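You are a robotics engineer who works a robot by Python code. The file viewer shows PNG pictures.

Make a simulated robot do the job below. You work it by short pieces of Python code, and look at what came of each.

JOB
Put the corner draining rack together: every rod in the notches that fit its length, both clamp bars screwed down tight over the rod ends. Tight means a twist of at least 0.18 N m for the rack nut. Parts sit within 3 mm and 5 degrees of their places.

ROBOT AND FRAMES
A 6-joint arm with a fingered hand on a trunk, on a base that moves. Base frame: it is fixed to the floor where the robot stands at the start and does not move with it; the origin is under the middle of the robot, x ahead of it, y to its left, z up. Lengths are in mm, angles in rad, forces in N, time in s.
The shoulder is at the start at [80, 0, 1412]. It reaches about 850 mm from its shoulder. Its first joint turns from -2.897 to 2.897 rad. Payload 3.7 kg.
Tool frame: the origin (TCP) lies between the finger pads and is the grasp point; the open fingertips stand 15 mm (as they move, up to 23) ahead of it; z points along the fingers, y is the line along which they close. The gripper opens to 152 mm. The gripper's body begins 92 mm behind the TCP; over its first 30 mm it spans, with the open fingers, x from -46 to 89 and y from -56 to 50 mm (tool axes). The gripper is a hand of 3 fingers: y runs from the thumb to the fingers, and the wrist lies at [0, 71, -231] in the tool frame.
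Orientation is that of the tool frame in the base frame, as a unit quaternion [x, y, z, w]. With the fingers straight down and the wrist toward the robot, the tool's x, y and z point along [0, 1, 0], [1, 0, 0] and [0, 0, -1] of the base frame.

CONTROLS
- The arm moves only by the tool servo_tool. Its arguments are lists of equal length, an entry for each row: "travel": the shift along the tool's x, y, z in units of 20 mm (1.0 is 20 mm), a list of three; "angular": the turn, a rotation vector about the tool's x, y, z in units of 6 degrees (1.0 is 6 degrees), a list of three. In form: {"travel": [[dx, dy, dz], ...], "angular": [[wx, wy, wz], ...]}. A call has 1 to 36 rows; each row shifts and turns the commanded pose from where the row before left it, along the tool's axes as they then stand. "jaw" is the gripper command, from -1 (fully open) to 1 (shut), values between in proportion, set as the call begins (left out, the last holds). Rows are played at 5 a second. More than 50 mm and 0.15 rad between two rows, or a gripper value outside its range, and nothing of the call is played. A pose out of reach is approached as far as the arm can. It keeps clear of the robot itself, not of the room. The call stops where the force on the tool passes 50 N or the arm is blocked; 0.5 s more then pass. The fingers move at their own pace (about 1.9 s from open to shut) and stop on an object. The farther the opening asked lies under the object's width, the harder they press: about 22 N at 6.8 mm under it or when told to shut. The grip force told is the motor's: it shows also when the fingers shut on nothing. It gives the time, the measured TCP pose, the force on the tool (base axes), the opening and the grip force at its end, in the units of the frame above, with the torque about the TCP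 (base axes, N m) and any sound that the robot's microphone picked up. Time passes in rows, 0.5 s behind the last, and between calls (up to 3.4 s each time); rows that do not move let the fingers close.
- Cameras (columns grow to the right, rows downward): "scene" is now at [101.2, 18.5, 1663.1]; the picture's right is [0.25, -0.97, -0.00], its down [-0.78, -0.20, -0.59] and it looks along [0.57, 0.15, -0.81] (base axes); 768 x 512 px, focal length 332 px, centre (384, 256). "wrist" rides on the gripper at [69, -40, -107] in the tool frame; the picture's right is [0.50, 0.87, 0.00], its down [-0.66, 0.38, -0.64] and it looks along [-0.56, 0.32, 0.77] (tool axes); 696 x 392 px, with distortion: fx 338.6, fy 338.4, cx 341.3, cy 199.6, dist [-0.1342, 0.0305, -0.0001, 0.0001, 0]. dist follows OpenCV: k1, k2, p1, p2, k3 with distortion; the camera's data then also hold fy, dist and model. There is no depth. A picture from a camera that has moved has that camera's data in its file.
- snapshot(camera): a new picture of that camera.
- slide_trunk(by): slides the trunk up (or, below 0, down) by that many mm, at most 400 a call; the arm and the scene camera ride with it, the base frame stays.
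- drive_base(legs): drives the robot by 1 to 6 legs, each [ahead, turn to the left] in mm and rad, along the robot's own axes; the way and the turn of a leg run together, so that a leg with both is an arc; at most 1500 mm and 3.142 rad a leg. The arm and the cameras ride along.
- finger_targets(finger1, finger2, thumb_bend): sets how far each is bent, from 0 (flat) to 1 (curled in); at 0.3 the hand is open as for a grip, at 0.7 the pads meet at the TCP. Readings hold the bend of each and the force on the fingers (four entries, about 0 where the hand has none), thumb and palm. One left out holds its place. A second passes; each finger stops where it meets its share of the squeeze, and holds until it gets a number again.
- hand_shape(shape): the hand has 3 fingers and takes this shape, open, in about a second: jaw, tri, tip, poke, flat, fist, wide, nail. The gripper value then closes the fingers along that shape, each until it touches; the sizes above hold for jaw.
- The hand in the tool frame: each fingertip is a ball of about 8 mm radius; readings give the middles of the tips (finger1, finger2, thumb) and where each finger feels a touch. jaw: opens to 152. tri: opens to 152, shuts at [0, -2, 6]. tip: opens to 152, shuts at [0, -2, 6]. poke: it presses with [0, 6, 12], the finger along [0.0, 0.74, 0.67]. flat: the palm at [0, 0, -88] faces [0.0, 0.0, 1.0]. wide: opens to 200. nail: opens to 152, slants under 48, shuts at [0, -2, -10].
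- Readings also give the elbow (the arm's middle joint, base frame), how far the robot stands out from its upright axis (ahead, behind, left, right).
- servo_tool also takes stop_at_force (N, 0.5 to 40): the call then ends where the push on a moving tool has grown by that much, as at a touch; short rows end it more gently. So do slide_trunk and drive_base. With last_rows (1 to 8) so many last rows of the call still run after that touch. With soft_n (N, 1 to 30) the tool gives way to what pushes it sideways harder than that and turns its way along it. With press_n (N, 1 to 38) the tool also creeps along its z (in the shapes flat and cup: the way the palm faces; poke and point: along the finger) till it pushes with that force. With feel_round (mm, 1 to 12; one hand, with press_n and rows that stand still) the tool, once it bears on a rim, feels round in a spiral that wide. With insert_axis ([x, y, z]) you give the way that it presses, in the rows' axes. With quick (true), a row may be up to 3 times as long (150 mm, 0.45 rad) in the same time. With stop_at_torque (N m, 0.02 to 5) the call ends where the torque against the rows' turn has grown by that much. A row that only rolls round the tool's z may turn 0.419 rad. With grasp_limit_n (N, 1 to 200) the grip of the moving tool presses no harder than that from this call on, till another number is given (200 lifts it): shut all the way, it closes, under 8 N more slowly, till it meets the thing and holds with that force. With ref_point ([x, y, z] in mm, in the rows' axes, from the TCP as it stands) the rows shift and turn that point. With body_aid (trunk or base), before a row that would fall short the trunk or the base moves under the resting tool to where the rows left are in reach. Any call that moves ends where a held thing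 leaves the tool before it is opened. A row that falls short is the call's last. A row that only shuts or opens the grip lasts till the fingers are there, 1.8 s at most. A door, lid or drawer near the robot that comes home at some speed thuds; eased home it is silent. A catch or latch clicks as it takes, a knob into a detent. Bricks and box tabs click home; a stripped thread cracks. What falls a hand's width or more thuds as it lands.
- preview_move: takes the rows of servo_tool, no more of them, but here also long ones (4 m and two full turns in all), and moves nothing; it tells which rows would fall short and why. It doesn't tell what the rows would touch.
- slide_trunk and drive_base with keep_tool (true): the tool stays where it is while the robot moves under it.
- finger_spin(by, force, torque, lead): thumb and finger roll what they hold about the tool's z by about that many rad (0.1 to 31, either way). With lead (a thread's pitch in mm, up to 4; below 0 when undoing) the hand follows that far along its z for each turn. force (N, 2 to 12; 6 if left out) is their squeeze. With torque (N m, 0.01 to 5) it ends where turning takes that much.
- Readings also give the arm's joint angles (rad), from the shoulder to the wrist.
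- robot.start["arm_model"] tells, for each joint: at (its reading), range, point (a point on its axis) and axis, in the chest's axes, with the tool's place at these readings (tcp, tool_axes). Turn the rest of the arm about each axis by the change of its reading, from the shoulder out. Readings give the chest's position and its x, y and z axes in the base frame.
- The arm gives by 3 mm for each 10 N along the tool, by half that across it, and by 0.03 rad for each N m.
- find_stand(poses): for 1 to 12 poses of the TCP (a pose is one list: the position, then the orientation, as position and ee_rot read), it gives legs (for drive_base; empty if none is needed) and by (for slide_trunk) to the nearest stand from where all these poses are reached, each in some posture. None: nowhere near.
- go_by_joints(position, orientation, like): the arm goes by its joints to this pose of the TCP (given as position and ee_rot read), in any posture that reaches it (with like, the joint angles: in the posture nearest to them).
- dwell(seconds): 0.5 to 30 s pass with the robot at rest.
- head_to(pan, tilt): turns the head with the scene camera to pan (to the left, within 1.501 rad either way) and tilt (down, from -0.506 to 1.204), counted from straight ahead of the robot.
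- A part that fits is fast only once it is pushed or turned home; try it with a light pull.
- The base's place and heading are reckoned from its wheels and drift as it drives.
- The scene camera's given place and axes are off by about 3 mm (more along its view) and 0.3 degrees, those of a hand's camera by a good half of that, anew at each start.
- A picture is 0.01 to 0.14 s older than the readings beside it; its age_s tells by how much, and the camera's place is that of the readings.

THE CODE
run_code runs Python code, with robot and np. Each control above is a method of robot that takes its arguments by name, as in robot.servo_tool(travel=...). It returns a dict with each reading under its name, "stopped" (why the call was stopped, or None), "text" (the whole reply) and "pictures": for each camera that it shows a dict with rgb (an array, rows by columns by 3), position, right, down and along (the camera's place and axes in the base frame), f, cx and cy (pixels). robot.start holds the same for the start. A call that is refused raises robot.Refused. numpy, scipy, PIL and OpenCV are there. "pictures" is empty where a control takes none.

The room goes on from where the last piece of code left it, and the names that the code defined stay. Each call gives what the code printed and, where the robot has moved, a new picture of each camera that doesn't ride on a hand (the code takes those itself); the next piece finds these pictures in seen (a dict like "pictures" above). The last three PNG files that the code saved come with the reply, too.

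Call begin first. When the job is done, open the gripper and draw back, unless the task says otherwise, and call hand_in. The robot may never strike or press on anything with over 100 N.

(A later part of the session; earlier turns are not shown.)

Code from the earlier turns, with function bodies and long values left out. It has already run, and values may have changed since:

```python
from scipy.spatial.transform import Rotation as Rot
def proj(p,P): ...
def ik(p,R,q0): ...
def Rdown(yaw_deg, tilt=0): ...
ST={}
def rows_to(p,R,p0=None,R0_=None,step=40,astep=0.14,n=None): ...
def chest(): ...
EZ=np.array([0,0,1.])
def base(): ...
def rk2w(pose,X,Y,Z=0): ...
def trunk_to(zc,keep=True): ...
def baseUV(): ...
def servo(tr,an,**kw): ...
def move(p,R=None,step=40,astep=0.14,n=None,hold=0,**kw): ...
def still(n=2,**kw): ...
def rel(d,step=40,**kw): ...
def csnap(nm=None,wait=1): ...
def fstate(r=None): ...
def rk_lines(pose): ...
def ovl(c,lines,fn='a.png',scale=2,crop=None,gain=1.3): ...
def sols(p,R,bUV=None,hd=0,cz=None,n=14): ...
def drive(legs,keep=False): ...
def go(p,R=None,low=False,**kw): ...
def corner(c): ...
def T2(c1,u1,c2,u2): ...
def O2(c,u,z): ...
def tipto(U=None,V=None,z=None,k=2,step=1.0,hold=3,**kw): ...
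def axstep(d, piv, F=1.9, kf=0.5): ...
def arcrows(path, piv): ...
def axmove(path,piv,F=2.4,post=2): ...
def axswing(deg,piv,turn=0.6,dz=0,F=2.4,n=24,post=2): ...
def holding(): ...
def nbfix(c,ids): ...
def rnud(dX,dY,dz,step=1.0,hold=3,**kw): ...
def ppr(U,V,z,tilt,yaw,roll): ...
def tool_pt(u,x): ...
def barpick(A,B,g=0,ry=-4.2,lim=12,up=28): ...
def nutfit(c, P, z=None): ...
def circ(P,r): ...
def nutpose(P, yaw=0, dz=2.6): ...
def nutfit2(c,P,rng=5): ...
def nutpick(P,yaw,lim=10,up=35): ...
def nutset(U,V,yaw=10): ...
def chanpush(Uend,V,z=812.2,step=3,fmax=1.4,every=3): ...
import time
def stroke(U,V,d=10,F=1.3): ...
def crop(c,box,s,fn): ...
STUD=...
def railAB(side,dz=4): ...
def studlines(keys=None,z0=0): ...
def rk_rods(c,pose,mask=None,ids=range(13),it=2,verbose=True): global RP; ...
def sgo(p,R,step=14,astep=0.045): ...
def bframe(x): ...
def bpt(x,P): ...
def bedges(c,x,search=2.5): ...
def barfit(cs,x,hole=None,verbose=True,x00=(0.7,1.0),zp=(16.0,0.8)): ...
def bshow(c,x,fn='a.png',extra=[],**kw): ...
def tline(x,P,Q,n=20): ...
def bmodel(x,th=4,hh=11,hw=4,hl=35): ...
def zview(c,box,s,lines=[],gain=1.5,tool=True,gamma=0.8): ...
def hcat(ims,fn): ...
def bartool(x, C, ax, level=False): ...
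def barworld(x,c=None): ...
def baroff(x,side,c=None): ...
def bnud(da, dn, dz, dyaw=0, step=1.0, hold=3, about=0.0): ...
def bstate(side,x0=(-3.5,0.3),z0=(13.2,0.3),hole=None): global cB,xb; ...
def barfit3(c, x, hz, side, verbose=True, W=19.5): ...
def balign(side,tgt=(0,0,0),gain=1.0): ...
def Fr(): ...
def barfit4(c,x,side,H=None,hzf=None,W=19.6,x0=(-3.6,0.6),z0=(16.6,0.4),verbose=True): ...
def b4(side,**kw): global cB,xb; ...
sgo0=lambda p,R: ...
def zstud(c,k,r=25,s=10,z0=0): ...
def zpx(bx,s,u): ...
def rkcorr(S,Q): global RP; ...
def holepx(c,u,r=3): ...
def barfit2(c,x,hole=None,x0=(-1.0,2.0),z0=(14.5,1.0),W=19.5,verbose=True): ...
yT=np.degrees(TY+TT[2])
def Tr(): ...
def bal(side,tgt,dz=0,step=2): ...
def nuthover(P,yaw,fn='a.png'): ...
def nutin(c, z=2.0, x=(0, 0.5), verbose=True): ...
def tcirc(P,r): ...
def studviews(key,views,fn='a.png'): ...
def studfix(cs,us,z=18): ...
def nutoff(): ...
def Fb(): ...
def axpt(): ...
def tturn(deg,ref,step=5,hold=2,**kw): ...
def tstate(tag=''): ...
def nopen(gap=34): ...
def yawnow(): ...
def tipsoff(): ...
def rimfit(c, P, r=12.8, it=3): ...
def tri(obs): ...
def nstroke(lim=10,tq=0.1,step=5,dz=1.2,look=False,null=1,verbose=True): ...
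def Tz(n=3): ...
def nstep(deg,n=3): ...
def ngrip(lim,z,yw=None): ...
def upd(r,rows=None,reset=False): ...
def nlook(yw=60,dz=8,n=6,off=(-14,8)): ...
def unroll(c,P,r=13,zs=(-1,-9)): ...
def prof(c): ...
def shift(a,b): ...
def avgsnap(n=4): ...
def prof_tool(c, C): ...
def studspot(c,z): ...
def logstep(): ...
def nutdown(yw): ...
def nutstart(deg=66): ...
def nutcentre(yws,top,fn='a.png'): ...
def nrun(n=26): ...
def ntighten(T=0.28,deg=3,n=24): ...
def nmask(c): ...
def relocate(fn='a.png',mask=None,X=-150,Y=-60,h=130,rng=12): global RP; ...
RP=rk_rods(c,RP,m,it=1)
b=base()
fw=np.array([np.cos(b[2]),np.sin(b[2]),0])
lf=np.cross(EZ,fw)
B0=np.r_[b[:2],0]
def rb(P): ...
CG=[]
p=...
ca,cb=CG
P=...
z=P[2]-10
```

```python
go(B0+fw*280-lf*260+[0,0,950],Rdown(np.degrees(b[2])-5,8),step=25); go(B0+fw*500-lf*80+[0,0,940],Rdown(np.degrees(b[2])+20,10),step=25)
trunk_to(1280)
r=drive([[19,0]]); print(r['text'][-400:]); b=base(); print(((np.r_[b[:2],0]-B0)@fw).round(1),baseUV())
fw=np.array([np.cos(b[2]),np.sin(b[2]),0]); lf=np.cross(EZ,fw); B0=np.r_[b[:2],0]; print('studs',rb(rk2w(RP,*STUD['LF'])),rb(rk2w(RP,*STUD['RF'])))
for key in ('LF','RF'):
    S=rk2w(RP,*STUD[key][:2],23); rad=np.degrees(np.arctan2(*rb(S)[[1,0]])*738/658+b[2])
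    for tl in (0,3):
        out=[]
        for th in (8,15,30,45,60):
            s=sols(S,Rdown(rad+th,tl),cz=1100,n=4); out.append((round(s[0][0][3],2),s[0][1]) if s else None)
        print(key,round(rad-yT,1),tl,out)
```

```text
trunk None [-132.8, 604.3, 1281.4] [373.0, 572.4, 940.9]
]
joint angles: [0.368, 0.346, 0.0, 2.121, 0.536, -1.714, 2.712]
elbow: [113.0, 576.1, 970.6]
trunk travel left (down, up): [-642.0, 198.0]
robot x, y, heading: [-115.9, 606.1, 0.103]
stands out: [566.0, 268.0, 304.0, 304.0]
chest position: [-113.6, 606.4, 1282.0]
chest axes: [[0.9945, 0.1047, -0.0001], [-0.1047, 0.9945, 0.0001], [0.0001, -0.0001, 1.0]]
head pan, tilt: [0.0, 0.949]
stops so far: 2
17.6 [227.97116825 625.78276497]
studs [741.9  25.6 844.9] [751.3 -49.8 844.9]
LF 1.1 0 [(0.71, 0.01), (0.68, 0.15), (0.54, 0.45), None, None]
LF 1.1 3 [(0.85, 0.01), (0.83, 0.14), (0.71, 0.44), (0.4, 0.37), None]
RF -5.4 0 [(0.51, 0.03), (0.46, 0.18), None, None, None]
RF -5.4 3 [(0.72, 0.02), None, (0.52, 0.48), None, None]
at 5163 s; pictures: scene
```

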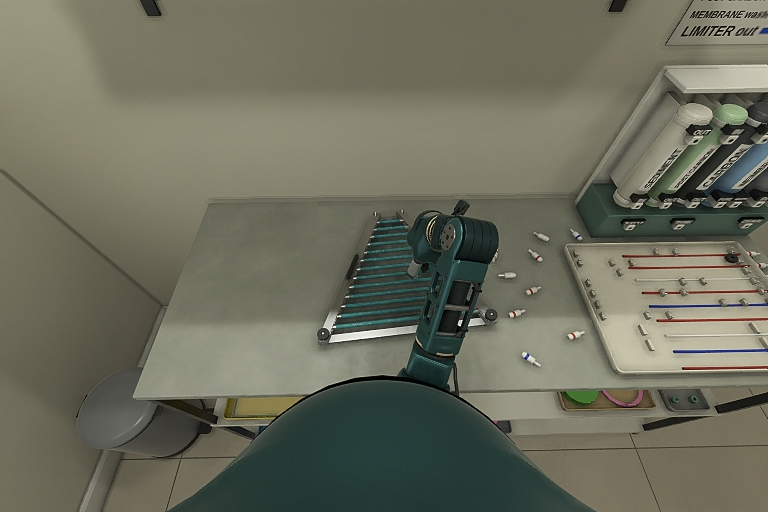

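```python
go(rk2w(RP,-70,-40,90),Rdown(yT+18,6),step=25); trunk_to(1105); print(ST['r']['joint angles'],ST['r']['elbow'])
def studviews(key,views,fn='a.png',tilt=0):
    S=rk2w(RP,*STUD[key][:2],19.5); cs=[]; ims=[]
    for yw,o in views:
        R=Rdown(yT+yw,tilt); p=S-R@np.array(o,float); go(p,R,step=15); c=csnap(wait=3); cs.append(c)
        u=proj(c,S); bx=(int(u[0])-28,max(0,int(u[1])-28),int(u[0])+28,int(u[1])+28); c['bx']=bx; print(u.round(1),bx,ST['r']['joint angles'],'reach' in ST['r']['text'])
        ims.append(zview(c,bx,8,studlines([key],4),tool=False,gain=1.6))
    hcat(ims,fn); return cs
cs=studviews('RF',[(12,(30,-17,30)),(9,(6,-3,46)),(34,(6,-3,46))],tilt=4); ovl(cs[-1],[],'b.png',gain=1.3); fstate()
```

```text
trunk None [-113.8, 606.2, 1104.8] [547.6, 611.5, 918.5]
[0.194, 1.021, 0.0, 1.452, 0.375, -1.733, 2.824] [274.4, 585.8, 957.1]
[340.8  66.4] (312, 38, 368, 94) [0.082, 1.121, 0.0, 1.026, 0.218, -1.405, 2.88] False
[341.  111.1] (313, 83, 369, 139) [0.103, 1.218, 0.0, 0.862, 0.195, -1.333, 2.887] False
[343.5 113.2] (315, 85, 371, 141) [0.168, 1.34, 0.0, 0.576, 0.524, -1.344, 2.402] False
z 892.3 F [0.05, -0.03, -0.2] T [-0.01, 0.01, 0.01] gap 20.9 ff 10.0 [8.6, 8.2, 0.0, 0.0, 9.0, 0.0] [[16.5, 8.9, 6.2], [-16.6, 9.5, 6.3], [0.5, -16.7, 6.0]] [[11.7, 5.8, 6.1], [-11.5, 5.9, 6.1], [-0.3, -12.2, 6.2]]  []
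at 5176 s; pictures: scene, a.png, b.png
```

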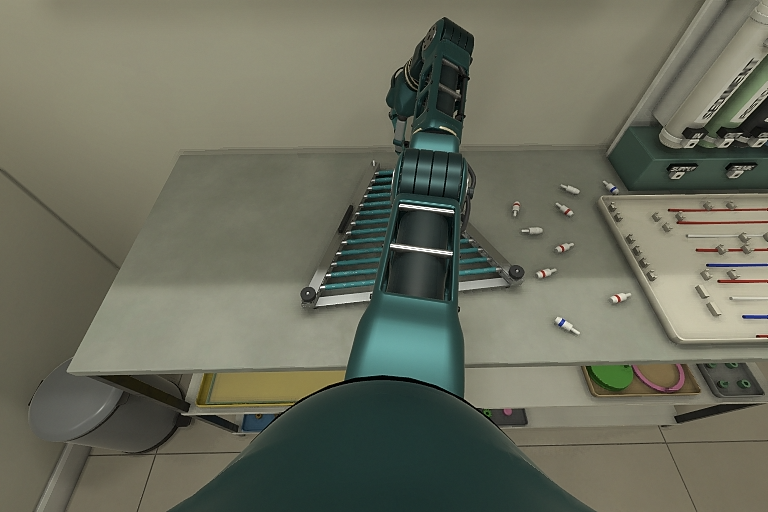

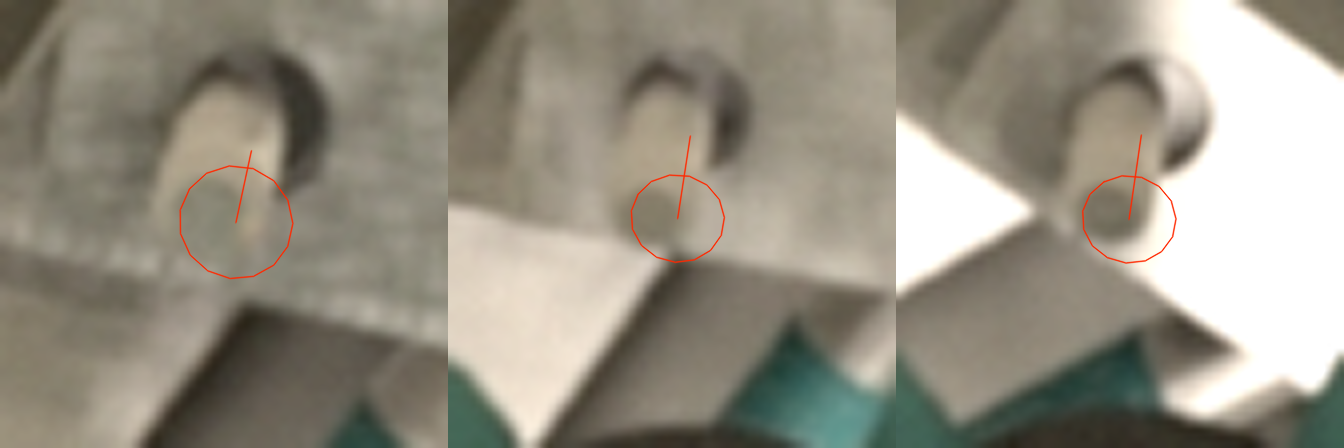

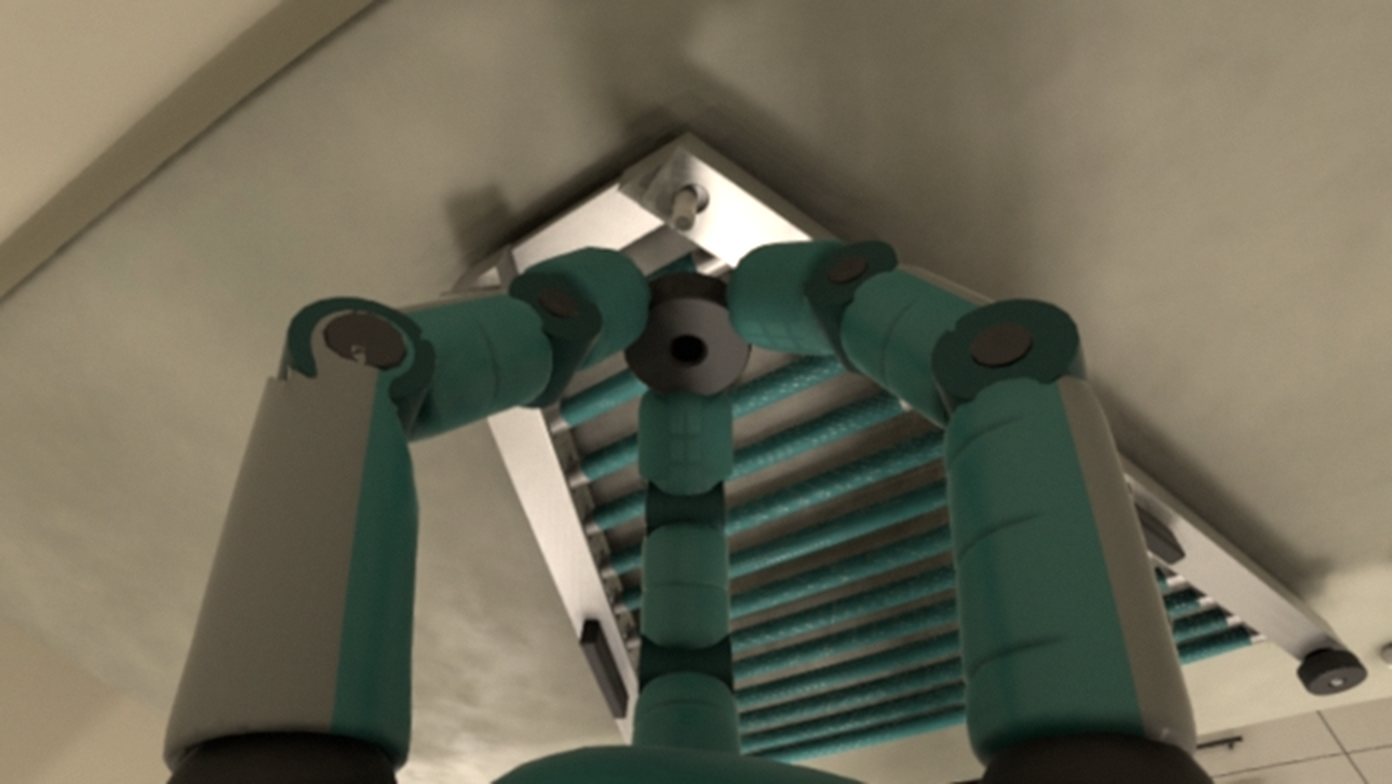

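```python
SP=studfix(cs,[(204,215),(204,214),(215,215)],z=19.5)
c=cs[-1]; P,r_,n=rimfit(c,c['tp']+c['tR']@np.array([-0.4,1.4,4.8])); print(c['tR'].T@(P-c['tp']),r_)
NI=np.array([-0.35,1.45,4.8]); NM=NI+[0,0,8]
def nutoff(): return np.r_[(ST['p']+ST['R']@NM-SP)[:2],(ST['p']+ST['R']@NI-SP)[2]].round(1)
def nutdown(yw,tilt=0):
    R=Rdown(yT+yw,tilt); p=np.r_[(SP-R@NM)[:2],(SP-R@NI)[2]]
    move(p+[0,0,24],R,step=5,hold=3); move(p+[0,0,17],R,step=2,hold=3); print(nutoff(),ST['r']['joint angles'])
    E=np.zeros(2)
    for k in range(26):
        F=Fb()
        if np.linalg.norm(F[:2])>0.7: E+=0.25*F[:2]
        e=(E-nutoff()[:2])*0.5+(0.12*F[:2] if np.linalg.norm(F[:2])>0.7 else 0); rel([e[0],e[1],-0.9 if np.linalg.norm(F[:2])<2 else -0.2],hold=3)
        if k%3==2 or np.linalg.norm(Fb())>1: print(nutoff(),Fb())
        if Fb()[2]>1.3: break
    c=csnap(wait=0); zview(c,(280,110,400,230),6,[tcirc(NI,13),tcirc(NI,4)],gain=1.8).save('a.png'); fstate(); return E
E=nutdown(30,3.5); print(E)
```

```text
[[22.5, -37.7, 19.5], [22.5, -37.9, 19.5], [22.1, -37.6, 19.5]] tri [ 22.5 -38.1  20.4]
[0.28872467 0.63374282 4.85636644] 13.253976658632991
[ 0.2  0.2 17.6] [0.155, 1.456, 0.0, 0.208, 0.518, -1.094, 2.342]
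[-0.   0.2 15. ] [-0.29  0.15  0.  ]
[-0.1 -0.5 11.7] [-0.19 -0.14 -0.11]
[-0.1 -0.1  9. ] [-0.1  -0.28 -0.03]
[ 0.2 -0.3  7.4] [-0.26 -0.97  0.22]
[ 0.  -0.3  6. ] [-0.5  -0.6   0.11]
[ 0.1 -0.1  3.5] [-0.35 -0.19 -0.09]
[-0.7 -0.3  1.7] [-1.99  0.05  1.35]
z 853.4 F [-1.99, 0.05, 1.35] T [-0.05, 0.03, 0.0] gap 18.9 ff 9.6 [7.5, 8.9, 0.0, 0.0, 7.2, 0.0] [[13.0, 7.8, 4.5], [-13.4, 7.1, 5.4], [0.0, -14.6, 4.9]] [[11.6, 6.8, 5.1], [-10.9, 5.4, 5.7], [0.1, -12.0, 5.4]]  []
[-0.315 -0.52 ]
at 5201 s; pictures: scene, a.png
```

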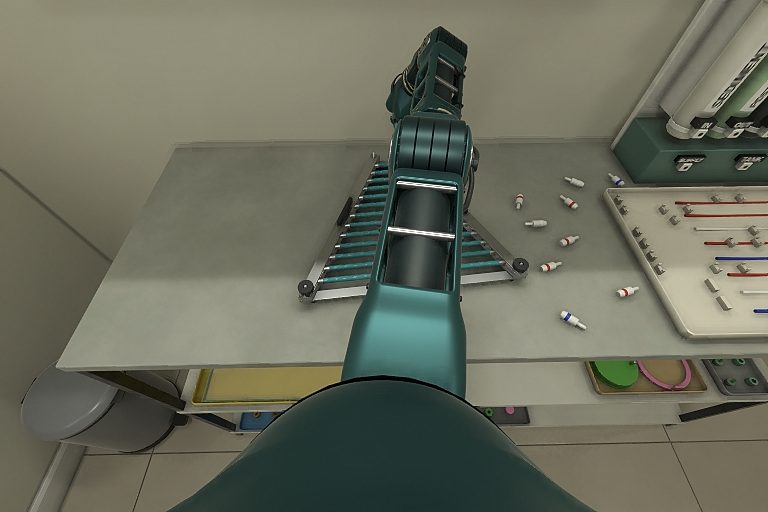

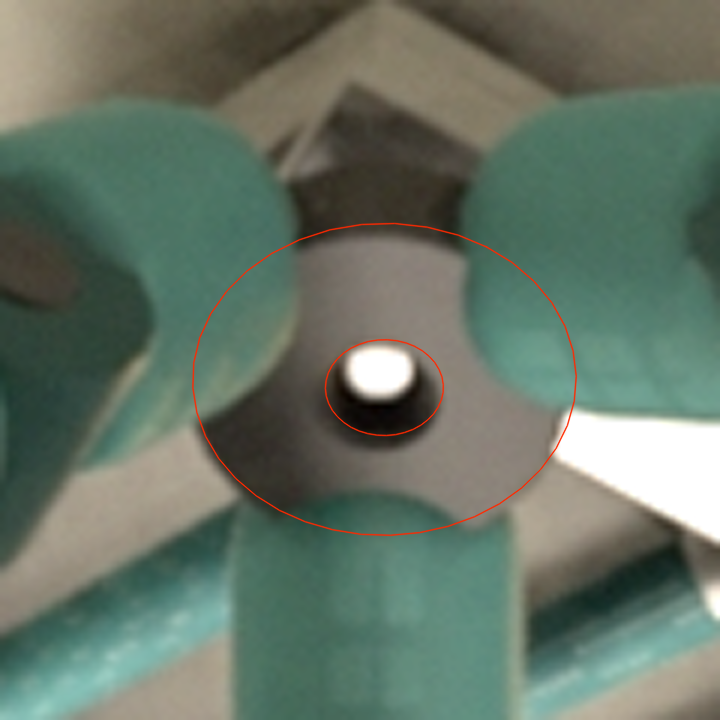

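```python
A0=(ST['p']+ST['R']@NM)[:2]; nopen(34); fstate(); o=[]
for yw in (30,10):
    R=Rdown(yT+yw,3.5); move(np.r_[A0,850.2]-R@[0,0,2.0],R,astep=0.1,hold=3); c=csnap(wait=0); P,r_,n=rimfit(c,np.r_[A0,850.2]); o.append((c,P)); print(yw,(P-SP).round(2),round(r_,2),n,ST['r']['joint angles'])
print((A0-SP[:2]).round(2))
hcat([zview(c,(285,115,400,225),5,[circ(P,12.8)],gain=1.8,tool=False) for c,P in o],'a.png')
```

```text
z 853.2 F [0.26, -0.27, -0.27] T [0.03, -0.01, 0.0] gap 33.0 ff 0.2 [0.0, 0.1, 0.0, 0.1, 0.0, 0.0] [[22.0, 12.9, 6.8], [-21.8, 12.4, 5.6], [-0.5, -25.5, 6.0]] None  []
30 [-0.82 -0.24  3.83] 12.85 22 [0.157, 1.459, 0.0, 0.241, 0.51, -1.131, 2.363]
10 [-0.21  0.41  3.83] 12.78 25 [0.115, 1.265, 0.0, 0.689, 0.223, -1.227, 2.84]
[-0.53 -0.33]
at 5206 s; pictures: scene, a.png
```

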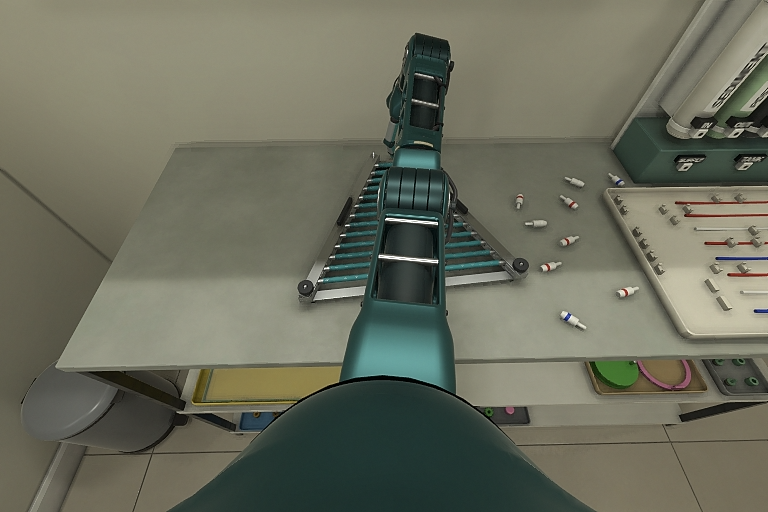

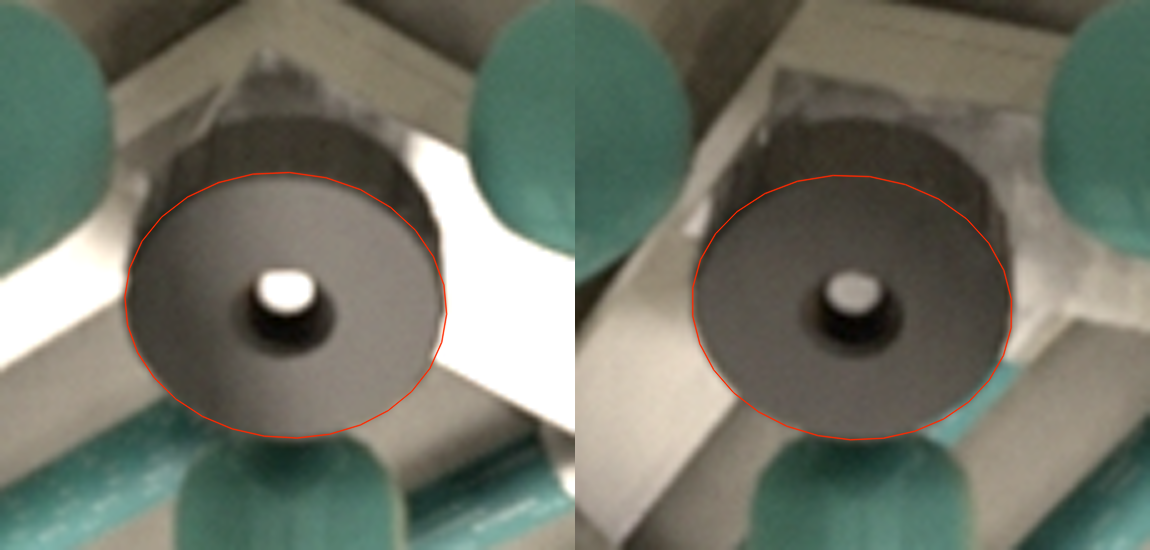

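```python
NS=dict(AX=SP[:2]+[-0.5,-0.1],top=850.2,turned=0.,y0=33,y1=5.5,pitch=1.0,zmin=849.3,tilt=5)
def npose(yw,z,tilt=None):
    R=Rdown(yT+yw,NS['tilt'] if tilt is None else tilt); return np.r_[NS['AX']-(R@[0,0,6.])[:2],z],R
def arcrows_(deg,n,dz=0):
    p,R=ST['p'].copy(),ST['R'].copy(); C=np.r_[NS['AX'],0]; Q=Rot.from_rotvec([0,0,-np.radians(deg/n)]).as_matrix(); tr=[];an=[]
    for k in range(n):
        p2=C+Q@(p-C)-[0,0,dz/n]; R2=Q@R; a_,b_=rows_to(p2,R2,p,R,n=1); tr+=a_; an+=b_; p,R=p2,R2
    return tr,an
def fstroke(lim=9,tq=0.1,step=4,push=0,dz=1.0,verbose=True):
    N=NS
    if ST['r']['finger_force']>1: nopen(31)
    p,R=npose(N['y0'],max(N['top']+dz,N['zmin'])); move(p,R,astep=0.12,hold=2)
    e=p-ST['p']
    if np.abs(e).max()>0.7: rel(e,hold=2)
    still(6,jaw=1,grasp_limit_n=lim); still(2); F0=Fb(); z0=ST['p'][2]
    if np.linalg.norm(F0)>1.8: rel(0.22*F0*[1,1,0.5],hold=2)
    if push:
        for k in range(3):
            if Fb()[2]>push: break
            rel([0,0,-0.5],hold=2)
    ya=yawnow(); deg=ya-N['y1']; n=int(np.ceil(deg/step)); tr,an=arcrows_(deg,n,N['pitch']*deg/360)
    r=servo(tr+[[0,0,0]]*2,an+[[0,0,0]]*2,stop_at_torque=tq); d=ya-yawnow(); N['turned']+=d; N['top']-=N['pitch']*d/360
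    st=[l for l in r['text'].split('\n') if any(w in l for w in('sound','stopped','left the','reach'))]
    if verbose or st: print('turned',round(d),round(N['turned']),'z',z0.round(1),'F0',F0.round(1),'F',Fb().round(1),'Tz',r['ft_torque'][2],'ff',np.array(r['finger forces'])[[0,1,4]],'gap',r['finger_gap'],'elb',r['joint angles'][3],st)
    return d<deg-4 or bool(r['stopped']) or any('stopped' in l for l in st)
for k in range(3):
    if fstroke(push=1.2): break
z0=ST['p'][2]
for k in range(6):
    F=Fb(); rel([0.2*F[0],0.2*F[1],0.6],hold=3); print(ST['p'][2].round(1),Fb())
    if Fb()[2]<-1.2: break
rel([0,0,z0+0.5-ST['p'][2]],step=1,hold=2); fstate()
```

```text
turned 27 27 z 850.5 F0 [0.2 0.5 0.2] F [1.2 0.5 2.6] Tz 0.07 ff [8.6 8.5 9.5] gap 20.4 elb 0.799 []
turned 27 54 z 852.0 F0 [0.9 0.5 0.3] F [-0.   2.1  1.4] Tz 0.03 ff [7.4 8.1 8.9] gap 20.1 elb 0.784 []
turned 27 81 z 850.0 F0 [ 0.2 -0.9 -0.3] F [-2.5  0.5  1.3] Tz 0.03 ff [7.1 8.5 6.7] gap 25.4 elb 0.794 []
847.9 [-1.2   0.94  0.62]
848.2 [-0.55  0.17 -0.26]
849.3 [-0.6   0.06 -0.28]
850.1 [-1.24  0.15  0.17]
850.7 [-1.62  0.13 -0.36]
851.2 [-0.25 -0.1  -1.12]
z 848.5 F [1.37, 0.5, -0.05] T [-0.02, 0.0, -0.02] gap 24.3 ff 9.3 [6.7, 7.1, 0.1, 0.0, 7.7, 0.0] [[16.2, 8.7, 5.8], [-14.9, 8.1, 4.4], [-0.1, -20.3, 5.5]] [[11.4, 7.1, 5.9], [-9.8, 5.2, 4.3], [0.9, -14.3, 4.7]]  []
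at 5249 s; pictures: scene
```

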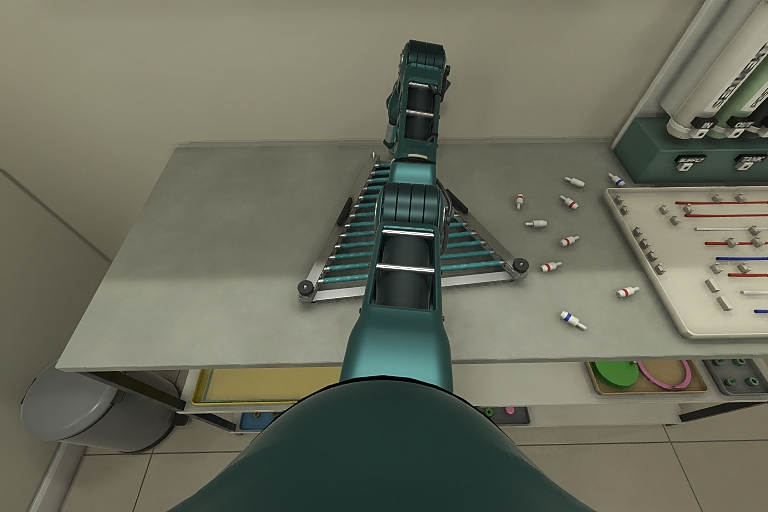

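```python
c0=csnap(wait=1); print(ST['r']['position']); zz=ST['p'][2]
for k in range(7):
    F=Fb(); rel([0.15*F[0],0.15*F[1],0.7],hold=4); print(ST['p'][2].round(1),ST['r']['position'],Fb())
    if Fb()[2]<-1.8: break
c1=csnap(wait=0)
hcat([zview(c,(305,140,385,220),7,[],gain=1.8) for c in (c0,c1)],'a.png')
for k in range(6):
    if Fb()[2]>-0.4: break
    rel([0,0,-0.6],hold=3)
fstate()
```

```text
[637.4, 635.2, 848.3]
848.8 [637.4, 635.2, 848.4] [3.03 0.45 0.27]
849.2 [637.9, 635.2, 848.7] [ 0.82  0.24 -1.07]
850.4 [637.2, 635.0, 851.4] [ 1.    1.55 -2.6 ]
z 850.4 F [0.01, 2.47, -0.28] T [-0.04, 0.02, 0.03] gap 23.6 ff 9.1 [5.8, 7.5, 0.1, 0.0, 8.4, 0.1] [[16.2, 8.7, 5.8], [-16.2, 9.0, 5.0], [0.4, -18.4, 5.8]] [[9.8, 7.3, 5.6], [-11.0, 6.3, 6.2], [0.7, -13.1, 4.6]]  []
at 5259 s; pictures: scene, a.png
```

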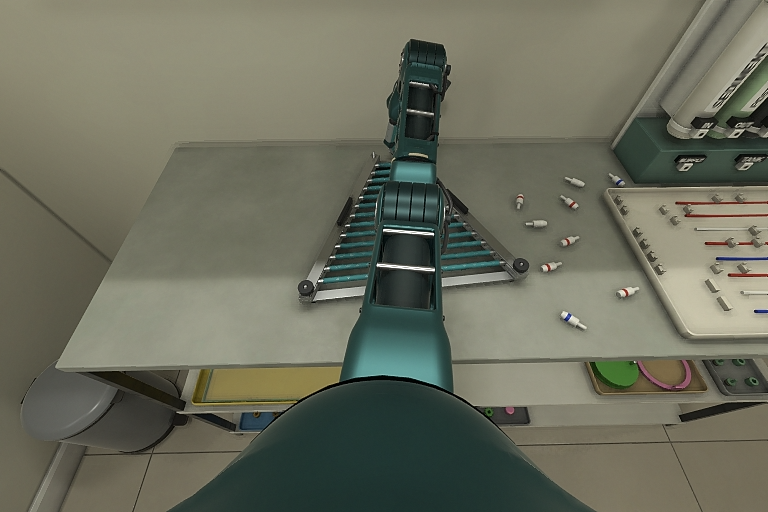

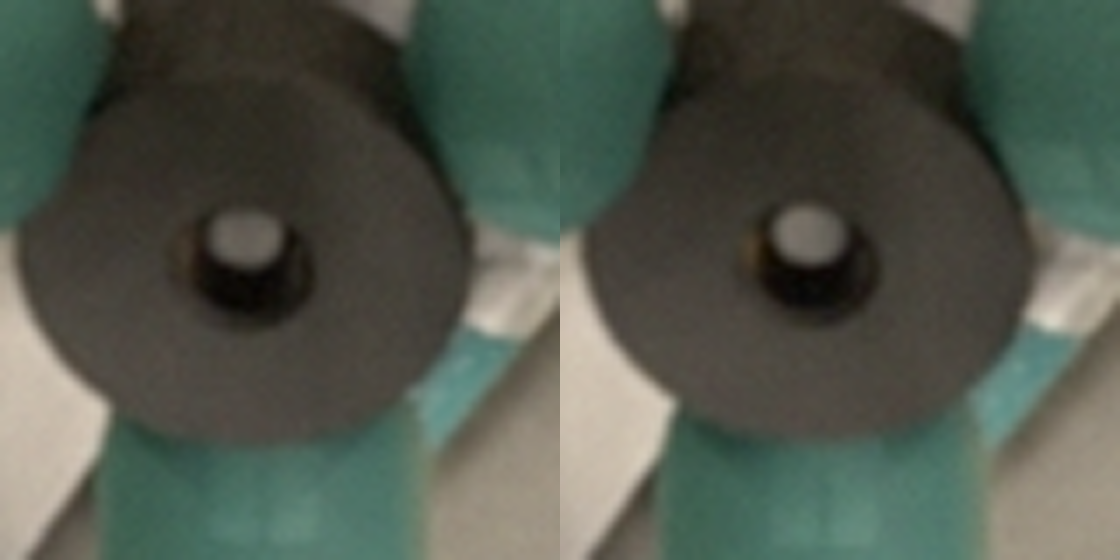

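```python
t0=time.time()
for k in range(22):
    if fstroke(verbose=k%3==0): break
print(time.time()-t0,NS['turned']); cN=csnap(wait=0); zview(cN,(305,135,385,215),7,[],gain=1.8).save('a.png')
```

```text
turned 27 109 z 850.8 F0 [-1.6 -0.4  0.1] F [-1.   0.1  0. ] Tz 0.03 ff [8.3 7.7 7.8] gap 22.9 elb 0.791 []
turned 27 190 z 851.2 F0 [ 0.5  0.1 -0.1] F [1.6 3.1 0.3] Tz 0.0 ff [ 7.7  7.  10.6] gap 21.3 elb 0.819 []
turned 27 272 z 850.9 F0 [1.3 0.5 0. ] F [ 0.2  0.9 -0.1] Tz 0.02 ff [5.6 5.2 6.2] gap 20.3 elb 0.77 []
turned 27 354 z 849.7 F0 [ 0.7  1.2 -0.3] F [1.5 2.  0. ] Tz 0.0 ff [6.9 8.3 9.5] gap 19.7 elb 0.796 []
turned 27 436 z 850.4 F0 [ 1.  -0.5 -0.2] F [-0.9 -0.2  0.2] Tz 0.04 ff [7.8 8.3 9.2] gap 22.4 elb 0.787 []
turned 27 517 z 850.4 F0 [ 1.8  0.4 -0.2] F [-0.8  0.8 -0.2] Tz 0.04 ff [7.1 5.7 7.2] gap 18.1 elb 0.778 []
turned 21 592 z 849.5 F0 [1.6 0.3 0.3] F [ 3.3 -0.4  0.6] Tz 0.05 ff [9.  7.5 8.8] gap 20.6 elb 0.757 ['stopped in row 7: the torque grew by the amount asked; the commanded pose is now the measured one']
232.72349762916565 592.2830915576167
at 5438 s; pictures: scene, a.png
```

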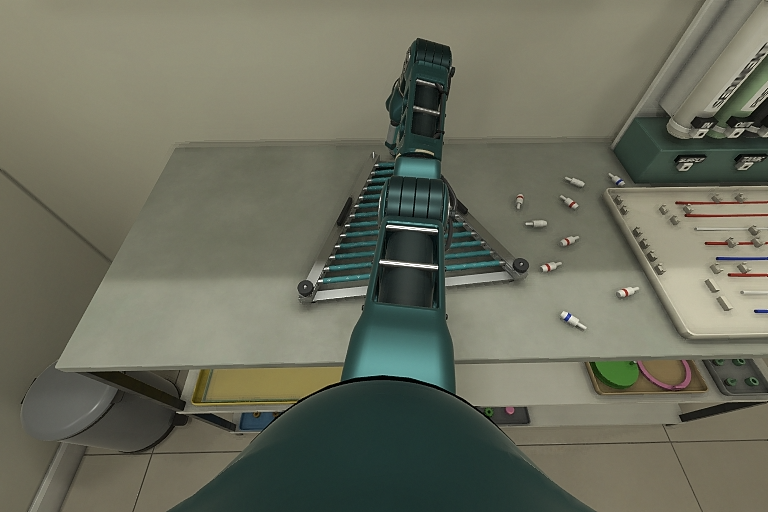

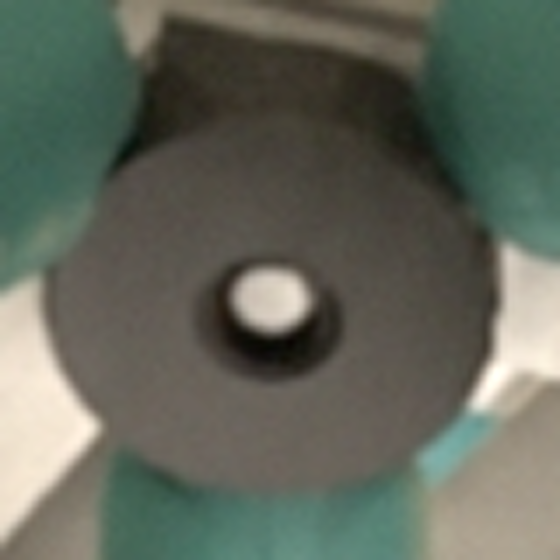

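```python
def frun(n,every=3):
    last=False
    for k in range(n):
        s=fstroke(verbose=k%every==0)
        if s: fstate()
        if s and last: return True
        last=s
    return False
print(frun(20), NS['turned']); cN=csnap(wait=0); zview(cN,(305,135,385,215),7,[],gain=1.8).save('a.png')
```

```text
turned 27 620 z 849.3 F0 [0.1 0.1 0.2] F [-0.4  0.1  0.3] Tz 0.0 ff [6.1 5.2 7.8] gap 22.4 elb 0.813 []
turned 27 701 z 849.0 F0 [ 0.6  0.8 -0. ] F [1.8 1.  0. ] Tz 0.05 ff [7.2 7.4 9.2] gap 22.3 elb 0.801 []
turned 28 784 z 848.7 F0 [ 0.5 -0.1  0.1] F [0.2 0.5 0.4] Tz 0.05 ff [5.7 5.2 6.1] gap 22.6 elb 0.803 []
turned 20 804 z 848.2 F0 [-0.4 -1.3  0.1] F [ 3.  -1.2  0.5] Tz 0.09 ff [9.7 7.4 7. ] gap 22.2 elb 0.738 ['stopped in row 7: the torque grew by the amount asked; the commanded pose is now the measured one']
z 848.3 F [3.0, -1.2, 0.5] T [-0.06, -0.01, 0.09] gap 22.2 ff 8.9 [9.7, 7.4, 0.0, 0.0, 7.0, 0.0] [[15.9, 10.4, 5.8], [-15.7, 8.6, 6.0], [0.1, -18.5, 5.2]] [[12.2, 9.3, 11.5], [-11.9, 7.1, 6.7], [0.6, -11.6, 5.5]] stopped in row 7: the torque grew by the amount asked; the commanded pose is now the measured one ['stopped in row 7: the torque grew by the amount asked; the commanded pose is now the measured one']
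turned 27 858 z 849.6 F0 [ 0.1 -0.6 -0.1] F [-0.6 -0.8  0.1] Tz 0.0 ff [8.4 6.2 6.9] gap 24.3 elb 0.792 []
turned 27 940 z 848.8 F0 [ 1.   1.1 -0.1] F [2.3 1.8 0.4] Tz 0.02 ff [ 7.1  8.3 10.4] gap 20.3 elb 0.817 []
turned 18 957 z 848.6 F0 [ 1.3  0.4 -0.2] F [2.3 0.8 0.5] Tz 0.03 ff [8.1 8.8 8.9] gap 19.6 elb 0.745 ['stopped in row 6: the torque grew by the amount asked; the commanded pose is now the measured one']
z 849.3 F [2.3, 0.8, 0.5] T [-0.04, 0.02, 0.03] gap 19.6 ff 8.6 [8.1, 8.8, 0.1, 0.0, 8.9, 0.0] [[15.7, 9.1, 5.6], [-16.1, 8.4, 5.6], [0.1, -18.2, 5.4]] [[10.7, 9.7, 10.9], [-11.7, 5.8, 6.9], [1.1, -12.8, 5.8]] stopped in row 6: the torque grew by the amount asked; the commanded pose is now the measured one ['stopped in row 6: the torque grew by the amount asked; the commanded pose is now the measured one']
turned 27 1012 z 848.9 F0 [0.4 0.4 0.3] F [-0.8  0.1  0. ] Tz -0.02 ff [7.7 7.1 7. ] gap 23.1 elb 0.808 []
turned 23 1062 z 848.5 F0 [ 0.8  0.8 -0.2] F [1.3 0.3 0.6] Tz 0.04 ff [9.7 8.7 6.9] gap 21.2 elb 0.761 ['stopped in row 8: the torque grew by the amount asked; the commanded pose is now the measured one']
z 848.6 F [1.3, 0.3, 0.6] T [-0.03, -0.01, 0.04] gap 21.2 ff 8.8 [9.7, 8.7, 0.1, 0.0, 6.9, 0.0] [[15.4, 8.0, 5.7], [-16.5, 10.2, 6.4], [-0.4, -16.3, 5.8]] [[12.0, 9.2, 10.1], [-12.7, 6.8, 6.0], [-0.2, -10.9, 4.6]] stopped in row 8: the torque grew by the amount asked; the commanded pose is now the measured one ['stopped in row 8: the torque grew by the amount asked; the commanded pose is now the measured one']
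turned 28 1090 z 849.4 F0 [ 0.1 -0.4 -0.1] F [-0.3  0.4  0.2] Tz 0.03 ff [8.7 7.1 8.3] gap 21.3 elb 0.798 []
False 1117.850815363552
at 5622 s; pictures: scene, a.png
```

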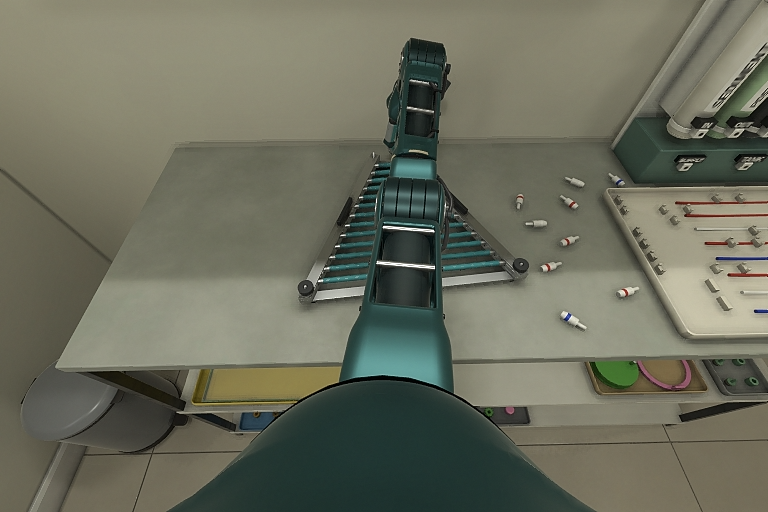

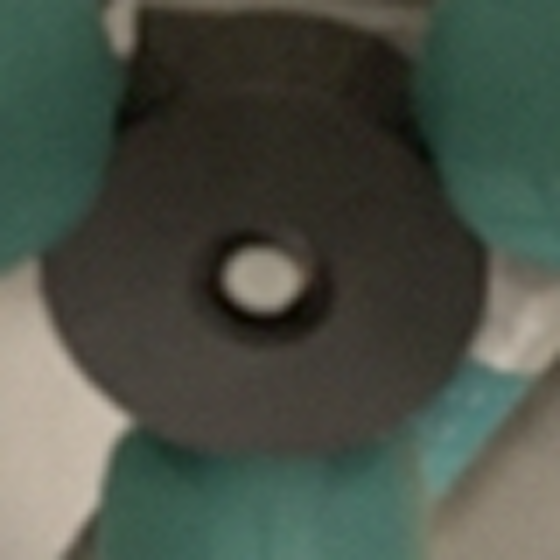

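```python
NS.update(tilt=7,y0=41,y1=17,zmin=847.2)
p,R=npose(41,848); print(sols(p,R))
print(frun(22,2), NS['turned']); cN=csnap(wait=0); zview(cN,(305,135,385,215),7,[],gain=1.8).save('a.png')
```

```text
[]
turned 12 1130 z 847.6 F0 [1.5 0.1 0.1] F [-10.8  -0.1  -0. ] Tz 0.06 ff [ 8.6 11.7  5.9] gap 20.9 elb 0.051 []
z 847.5 F [-10.84, -0.08, -0.01] T [-0.01, 0.09, 0.06] gap 20.9 ff 9.0 [8.6, 11.7, 0.0, 0.1, 5.9, 0.0] [[16.1, 9.0, 6.1], [-17.0, 9.7, 7.6], [0.3, -17.4, 5.2]] [[11.1, 5.7, 6.4], [-12.2, 7.8, 7.2], [-0.2, -11.3, 4.8]]  []
turned 21 1172 z 848.5 F0 [1.1 0.9 0.1] F [ 3.2 -0.  -0.3] Tz 0.1 ff [10.7  8.3  9.3] gap 20.3 elb 0.806 []
turned 22 1215 z 847.9 F0 [-0.2  0.  -0.1] F [ 0.5 -0.5  0.2] Tz 0.04 ff [9.  7.8 7.4] gap 23.3 elb 0.798 []
z 847.7 F [-11.43, -2.21, 0.69] T [0.0, 0.09, 0.06] gap 21.2 ff 8.6 [8.5, 11.5, 0.0, 0.0, 4.5, 0.0] [[14.9, 9.3, 6.8], [-16.1, 10.2, 7.1], [0.3, -17.6, 5.1]] [[10.2, 5.5, 6.3], [-13.5, 6.7, 6.7], [-0.3, -12.5, 4.9]]  []
turned 23 1252 z 848.4 F0 [0.4 1.4 0.4] F [-0.   0.7 -0.4] Tz 0.04 ff [9.4 7.1 9.2] gap 20.7 elb 0.808 []
turned 18 1270 z 847.2 F0 [ 1.  -1.  -0.1] F [ 0.2 -1.7 -0.7] Tz 0.09 ff [11.   7.7  7.1] gap 23.3 elb 0.73 ['stopped in row 7: the torque grew by the amount asked; the commanded pose is now the measured one']
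z 848.6 F [0.2, -1.7, -0.7] T [-0.09, 0.0, 0.09] gap 23.3 ff 9.1 [11.0, 7.7, 0.0, 0.1, 7.1, 0.0] [[14.7, 9.7, 5.7], [-14.0, 7.7, 6.0], [-0.1, -20.6, 5.5]] [[11.1, 9.0, 11.8], [-9.1, 5.3, 5.7], [0.5, -15.3, 4.6]] stopped in row 7: the torque grew by the amount asked; the commanded pose is now the measured one ['stopped in row 7: the torque grew by the amount asked; the commanded pose is now the measured one']
turned 19 1288 z 847.5 F0 [-0.6  0.4 -0.3] F [-1.8 -1.8  0.7] Tz 0.0 ff [9.9 8.  8.3] gap 22.1 elb 0.749 ['stopped in row 7: the torque grew by the amount asked; the commanded pose is now the measured one']
z 848.3 F [-1.8, -1.8, 0.7] T [-0.05, 0.02, 0.0] gap 22.1 ff 9.0 [9.9, 8.0, 0.0, 0.0, 8.3, 0.0] [[17.3, 10.7, 6.6], [-14.8, 7.6, 6.4], [0.5, -20.4, 6.1]] [[12.5, 7.8, 10.2], [-8.9, 4.3, 5.3], [0.9, -15.2, 4.8]] stopped in row 7: the torque grew by the amount asked; the commanded pose is now the measured one ['stopped in row 7: the torque grew by the amount asked; the commanded pose is now the measured one']
True 1288.2337123624854
at 5705 s; pictures: scene, a.png
```

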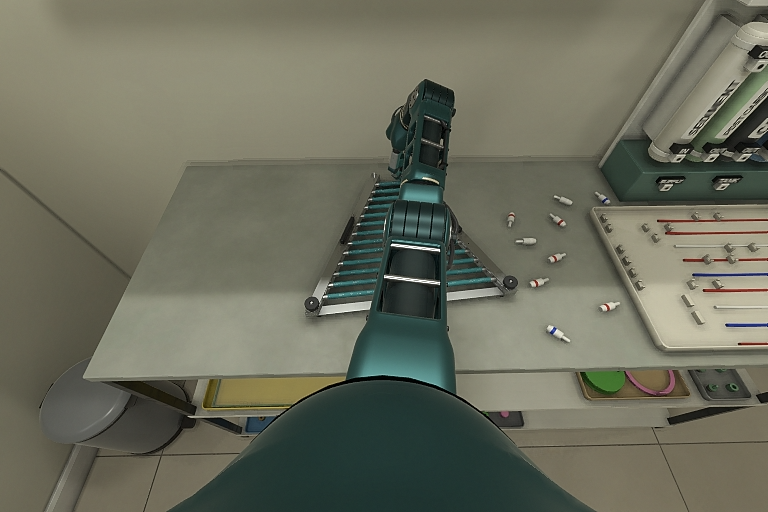

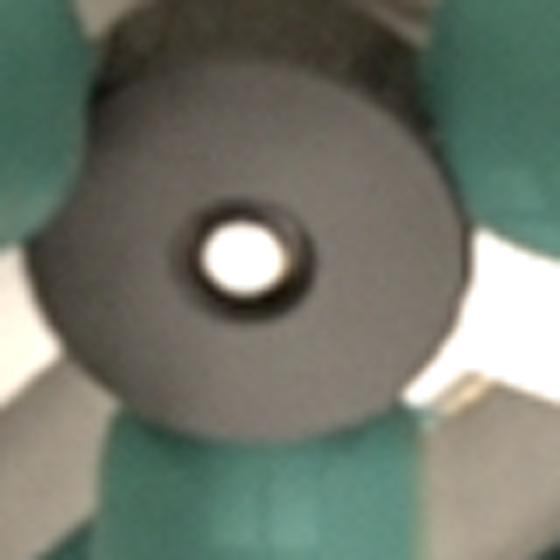

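```python
nopen(33); print(ST['r']['chest position'])
def Rlean(yw,al,w=150):
    wv=np.array([np.cos(np.radians(w)),np.sin(np.radians(w))]); return Rdown(yT+yw,0)@Rot.from_rotvec(np.radians(al)*np.array([wv[1],-wv[0],0])).as_matrix()
def npose(yw,z,tilt=None):
    R=Rlean(yw,NS['tilt'] if tilt is None else tilt,NS.get('w',90)); return np.r_[NS['AX']-(R@[0,0,6.])[:2],z],R
def yawnow():
    R=ST['R']; z=R[:,2]; v=np.cross(z,[0,0,-1.]); Q=Rot.from_rotvec(v/np.linalg.norm(v)*np.arcsin(np.linalg.norm(v))).as_matrix() if np.linalg.norm(v)>1e-6 else np.eye(3); y=Q@R[:,1]
    return (np.degrees(np.arctan2(-y[1],-y[0]))-yT+90)%360-90
print(yawnow())
cch,Ach=chest()
def sol1(p,R,cz,q0=(0.12,1.25,0,0.7,0.3,-1.25,2.7)):
    A=Rot.from_matrix(Ach).as_matrix(); q,e=ik(A.T@(np.array(p)-np.r_[cch[:2],cz]),A.T@R,np.array(q0)); return (round(q[3],2),round(q[6],2)) if e<0.3 else None
for w,al in ((150,6),(135,6),(150,7.5)):
    NS['w']=w
    for cz in (1075,1100): print(w,al,cz,[sol1(*npose(yw,848,al),cz) for yw in (0,4,8,20,30,36,42)])
```

```text
[-114.5, 607.0, 1140.0]
19.98848777024
150 6 1075 [None, (np.float64(0.75), np.float64(2.96)), (np.float64(0.75), np.float64(2.88)), (np.float64(0.73), np.float64(2.65)), (np.float64(0.66), np.float64(2.46)), (np.float64(0.59), np.float64(2.34)), (np.float64(0.47), np.float64(2.2))]
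150 6 1100 [None, (np.float64(0.74), np.float64(2.96)), (np.float64(0.75), np.float64(2.88)), (np.float64(0.72), np.float64(2.64)), (np.float64(0.65), np.float64(2.44)), (np.float64(0.58), np.float64(2.31)), (np.float64(0.46), np.float64(2.17))]
135 6 1075 [None, (np.float64(0.8), np.float64(2.96)), (np.float64(0.8), np.float64(2.88)), (np.float64(0.77), np.float64(2.65)), (np.float64(0.68), np.float64(2.46)), (np.float64(0.6), np.float64(2.33)), (np.float64(0.47), np.float64(2.2))]
135 6 1100 [None, (np.float64(0.8), np.float64(2.96)), (np.float64(0.8), np.float64(2.88)), (np.float64(0.76), np.float64(2.64)), (np.float64(0.67), np.float64(2.44)), (np.float64(0.59), np.float64(2.31)), (np.float64(0.45), np.float64(2.17))]
150 7.5 1075 [None, (np.float64(0.8), np.float64(2.96)), (np.float64(0.81), np.float64(2.88)), (np.float64(0.8), np.float64(2.65)), (np.float64(0.74), np.float64(2.47)), (np.float64(0.69), np.float64(2.35)), (np.float64(0.61), np.float64(2.23))]
150 7.5 1100 [None, (np.float64(0.79), np.float64(2.96)), (np.float64(0.8), np.float64(2.88)), (np.float64(0.79), np.float64(2.64)), (np.float64(0.73), np.float64(2.45)), (np.float64(0.68), np.float64(2.33)), (np.float64(0.59), np.float64(2.2))]
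at 5708 s; pictures: scene
```

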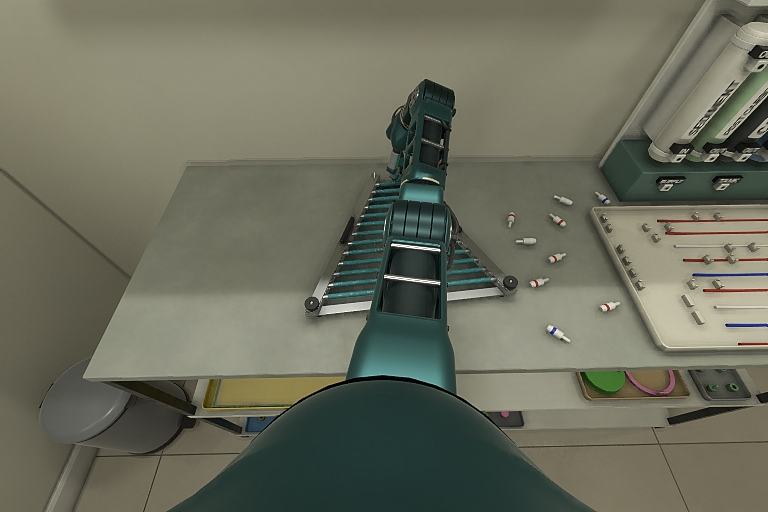

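```python
rel([0,0,30],step=6); trunk_to(1090)
NS.update(w=150,tilt=6,y0=35,y1=6.5,zmin=848.2); o=[]
move(*npose(20,878),astep=0.08,hold=1)
for yw in (35,20,7):
    move(*npose(yw,872),astep=0.1,hold=3); c=csnap(wait=0); P,r_,n=rimfit(c,np.r_[NS['AX'],NS['top']]); o.append((c,P)); print(yw,(P[:2]-NS['AX']).round(2),round(r_,2),n,ST['r']['joint angles'])
hcat([zview(c,(285,95,400,205),4,[circ(P,12.8)],gain=1.8,tool=False) for c,P in o],'a.png'); ovl(c,rk_lines(RP)+studlines(z0=4),'b.png',gain=1.3)
```

```text
trunk None [-113.6, 605.7, 1091.5] [635.1, 635.9, 879.7]
35 [ 0.98 -0.19] 12.82 25 [0.138, 1.316, 0.0, 0.611, 0.45, -1.316, 2.367]
20 [ 0.83 -0.21] 12.94 25 [0.105, 1.265, 0.0, 0.73, 0.264, -1.286, 2.655]
7 [ 0.78 -0.09] 12.81 23 [0.072, 1.255, 0.0, 0.754, 0.084, -1.26, 2.902]
at 5715 s; pictures: scene, a.png, b.png
```

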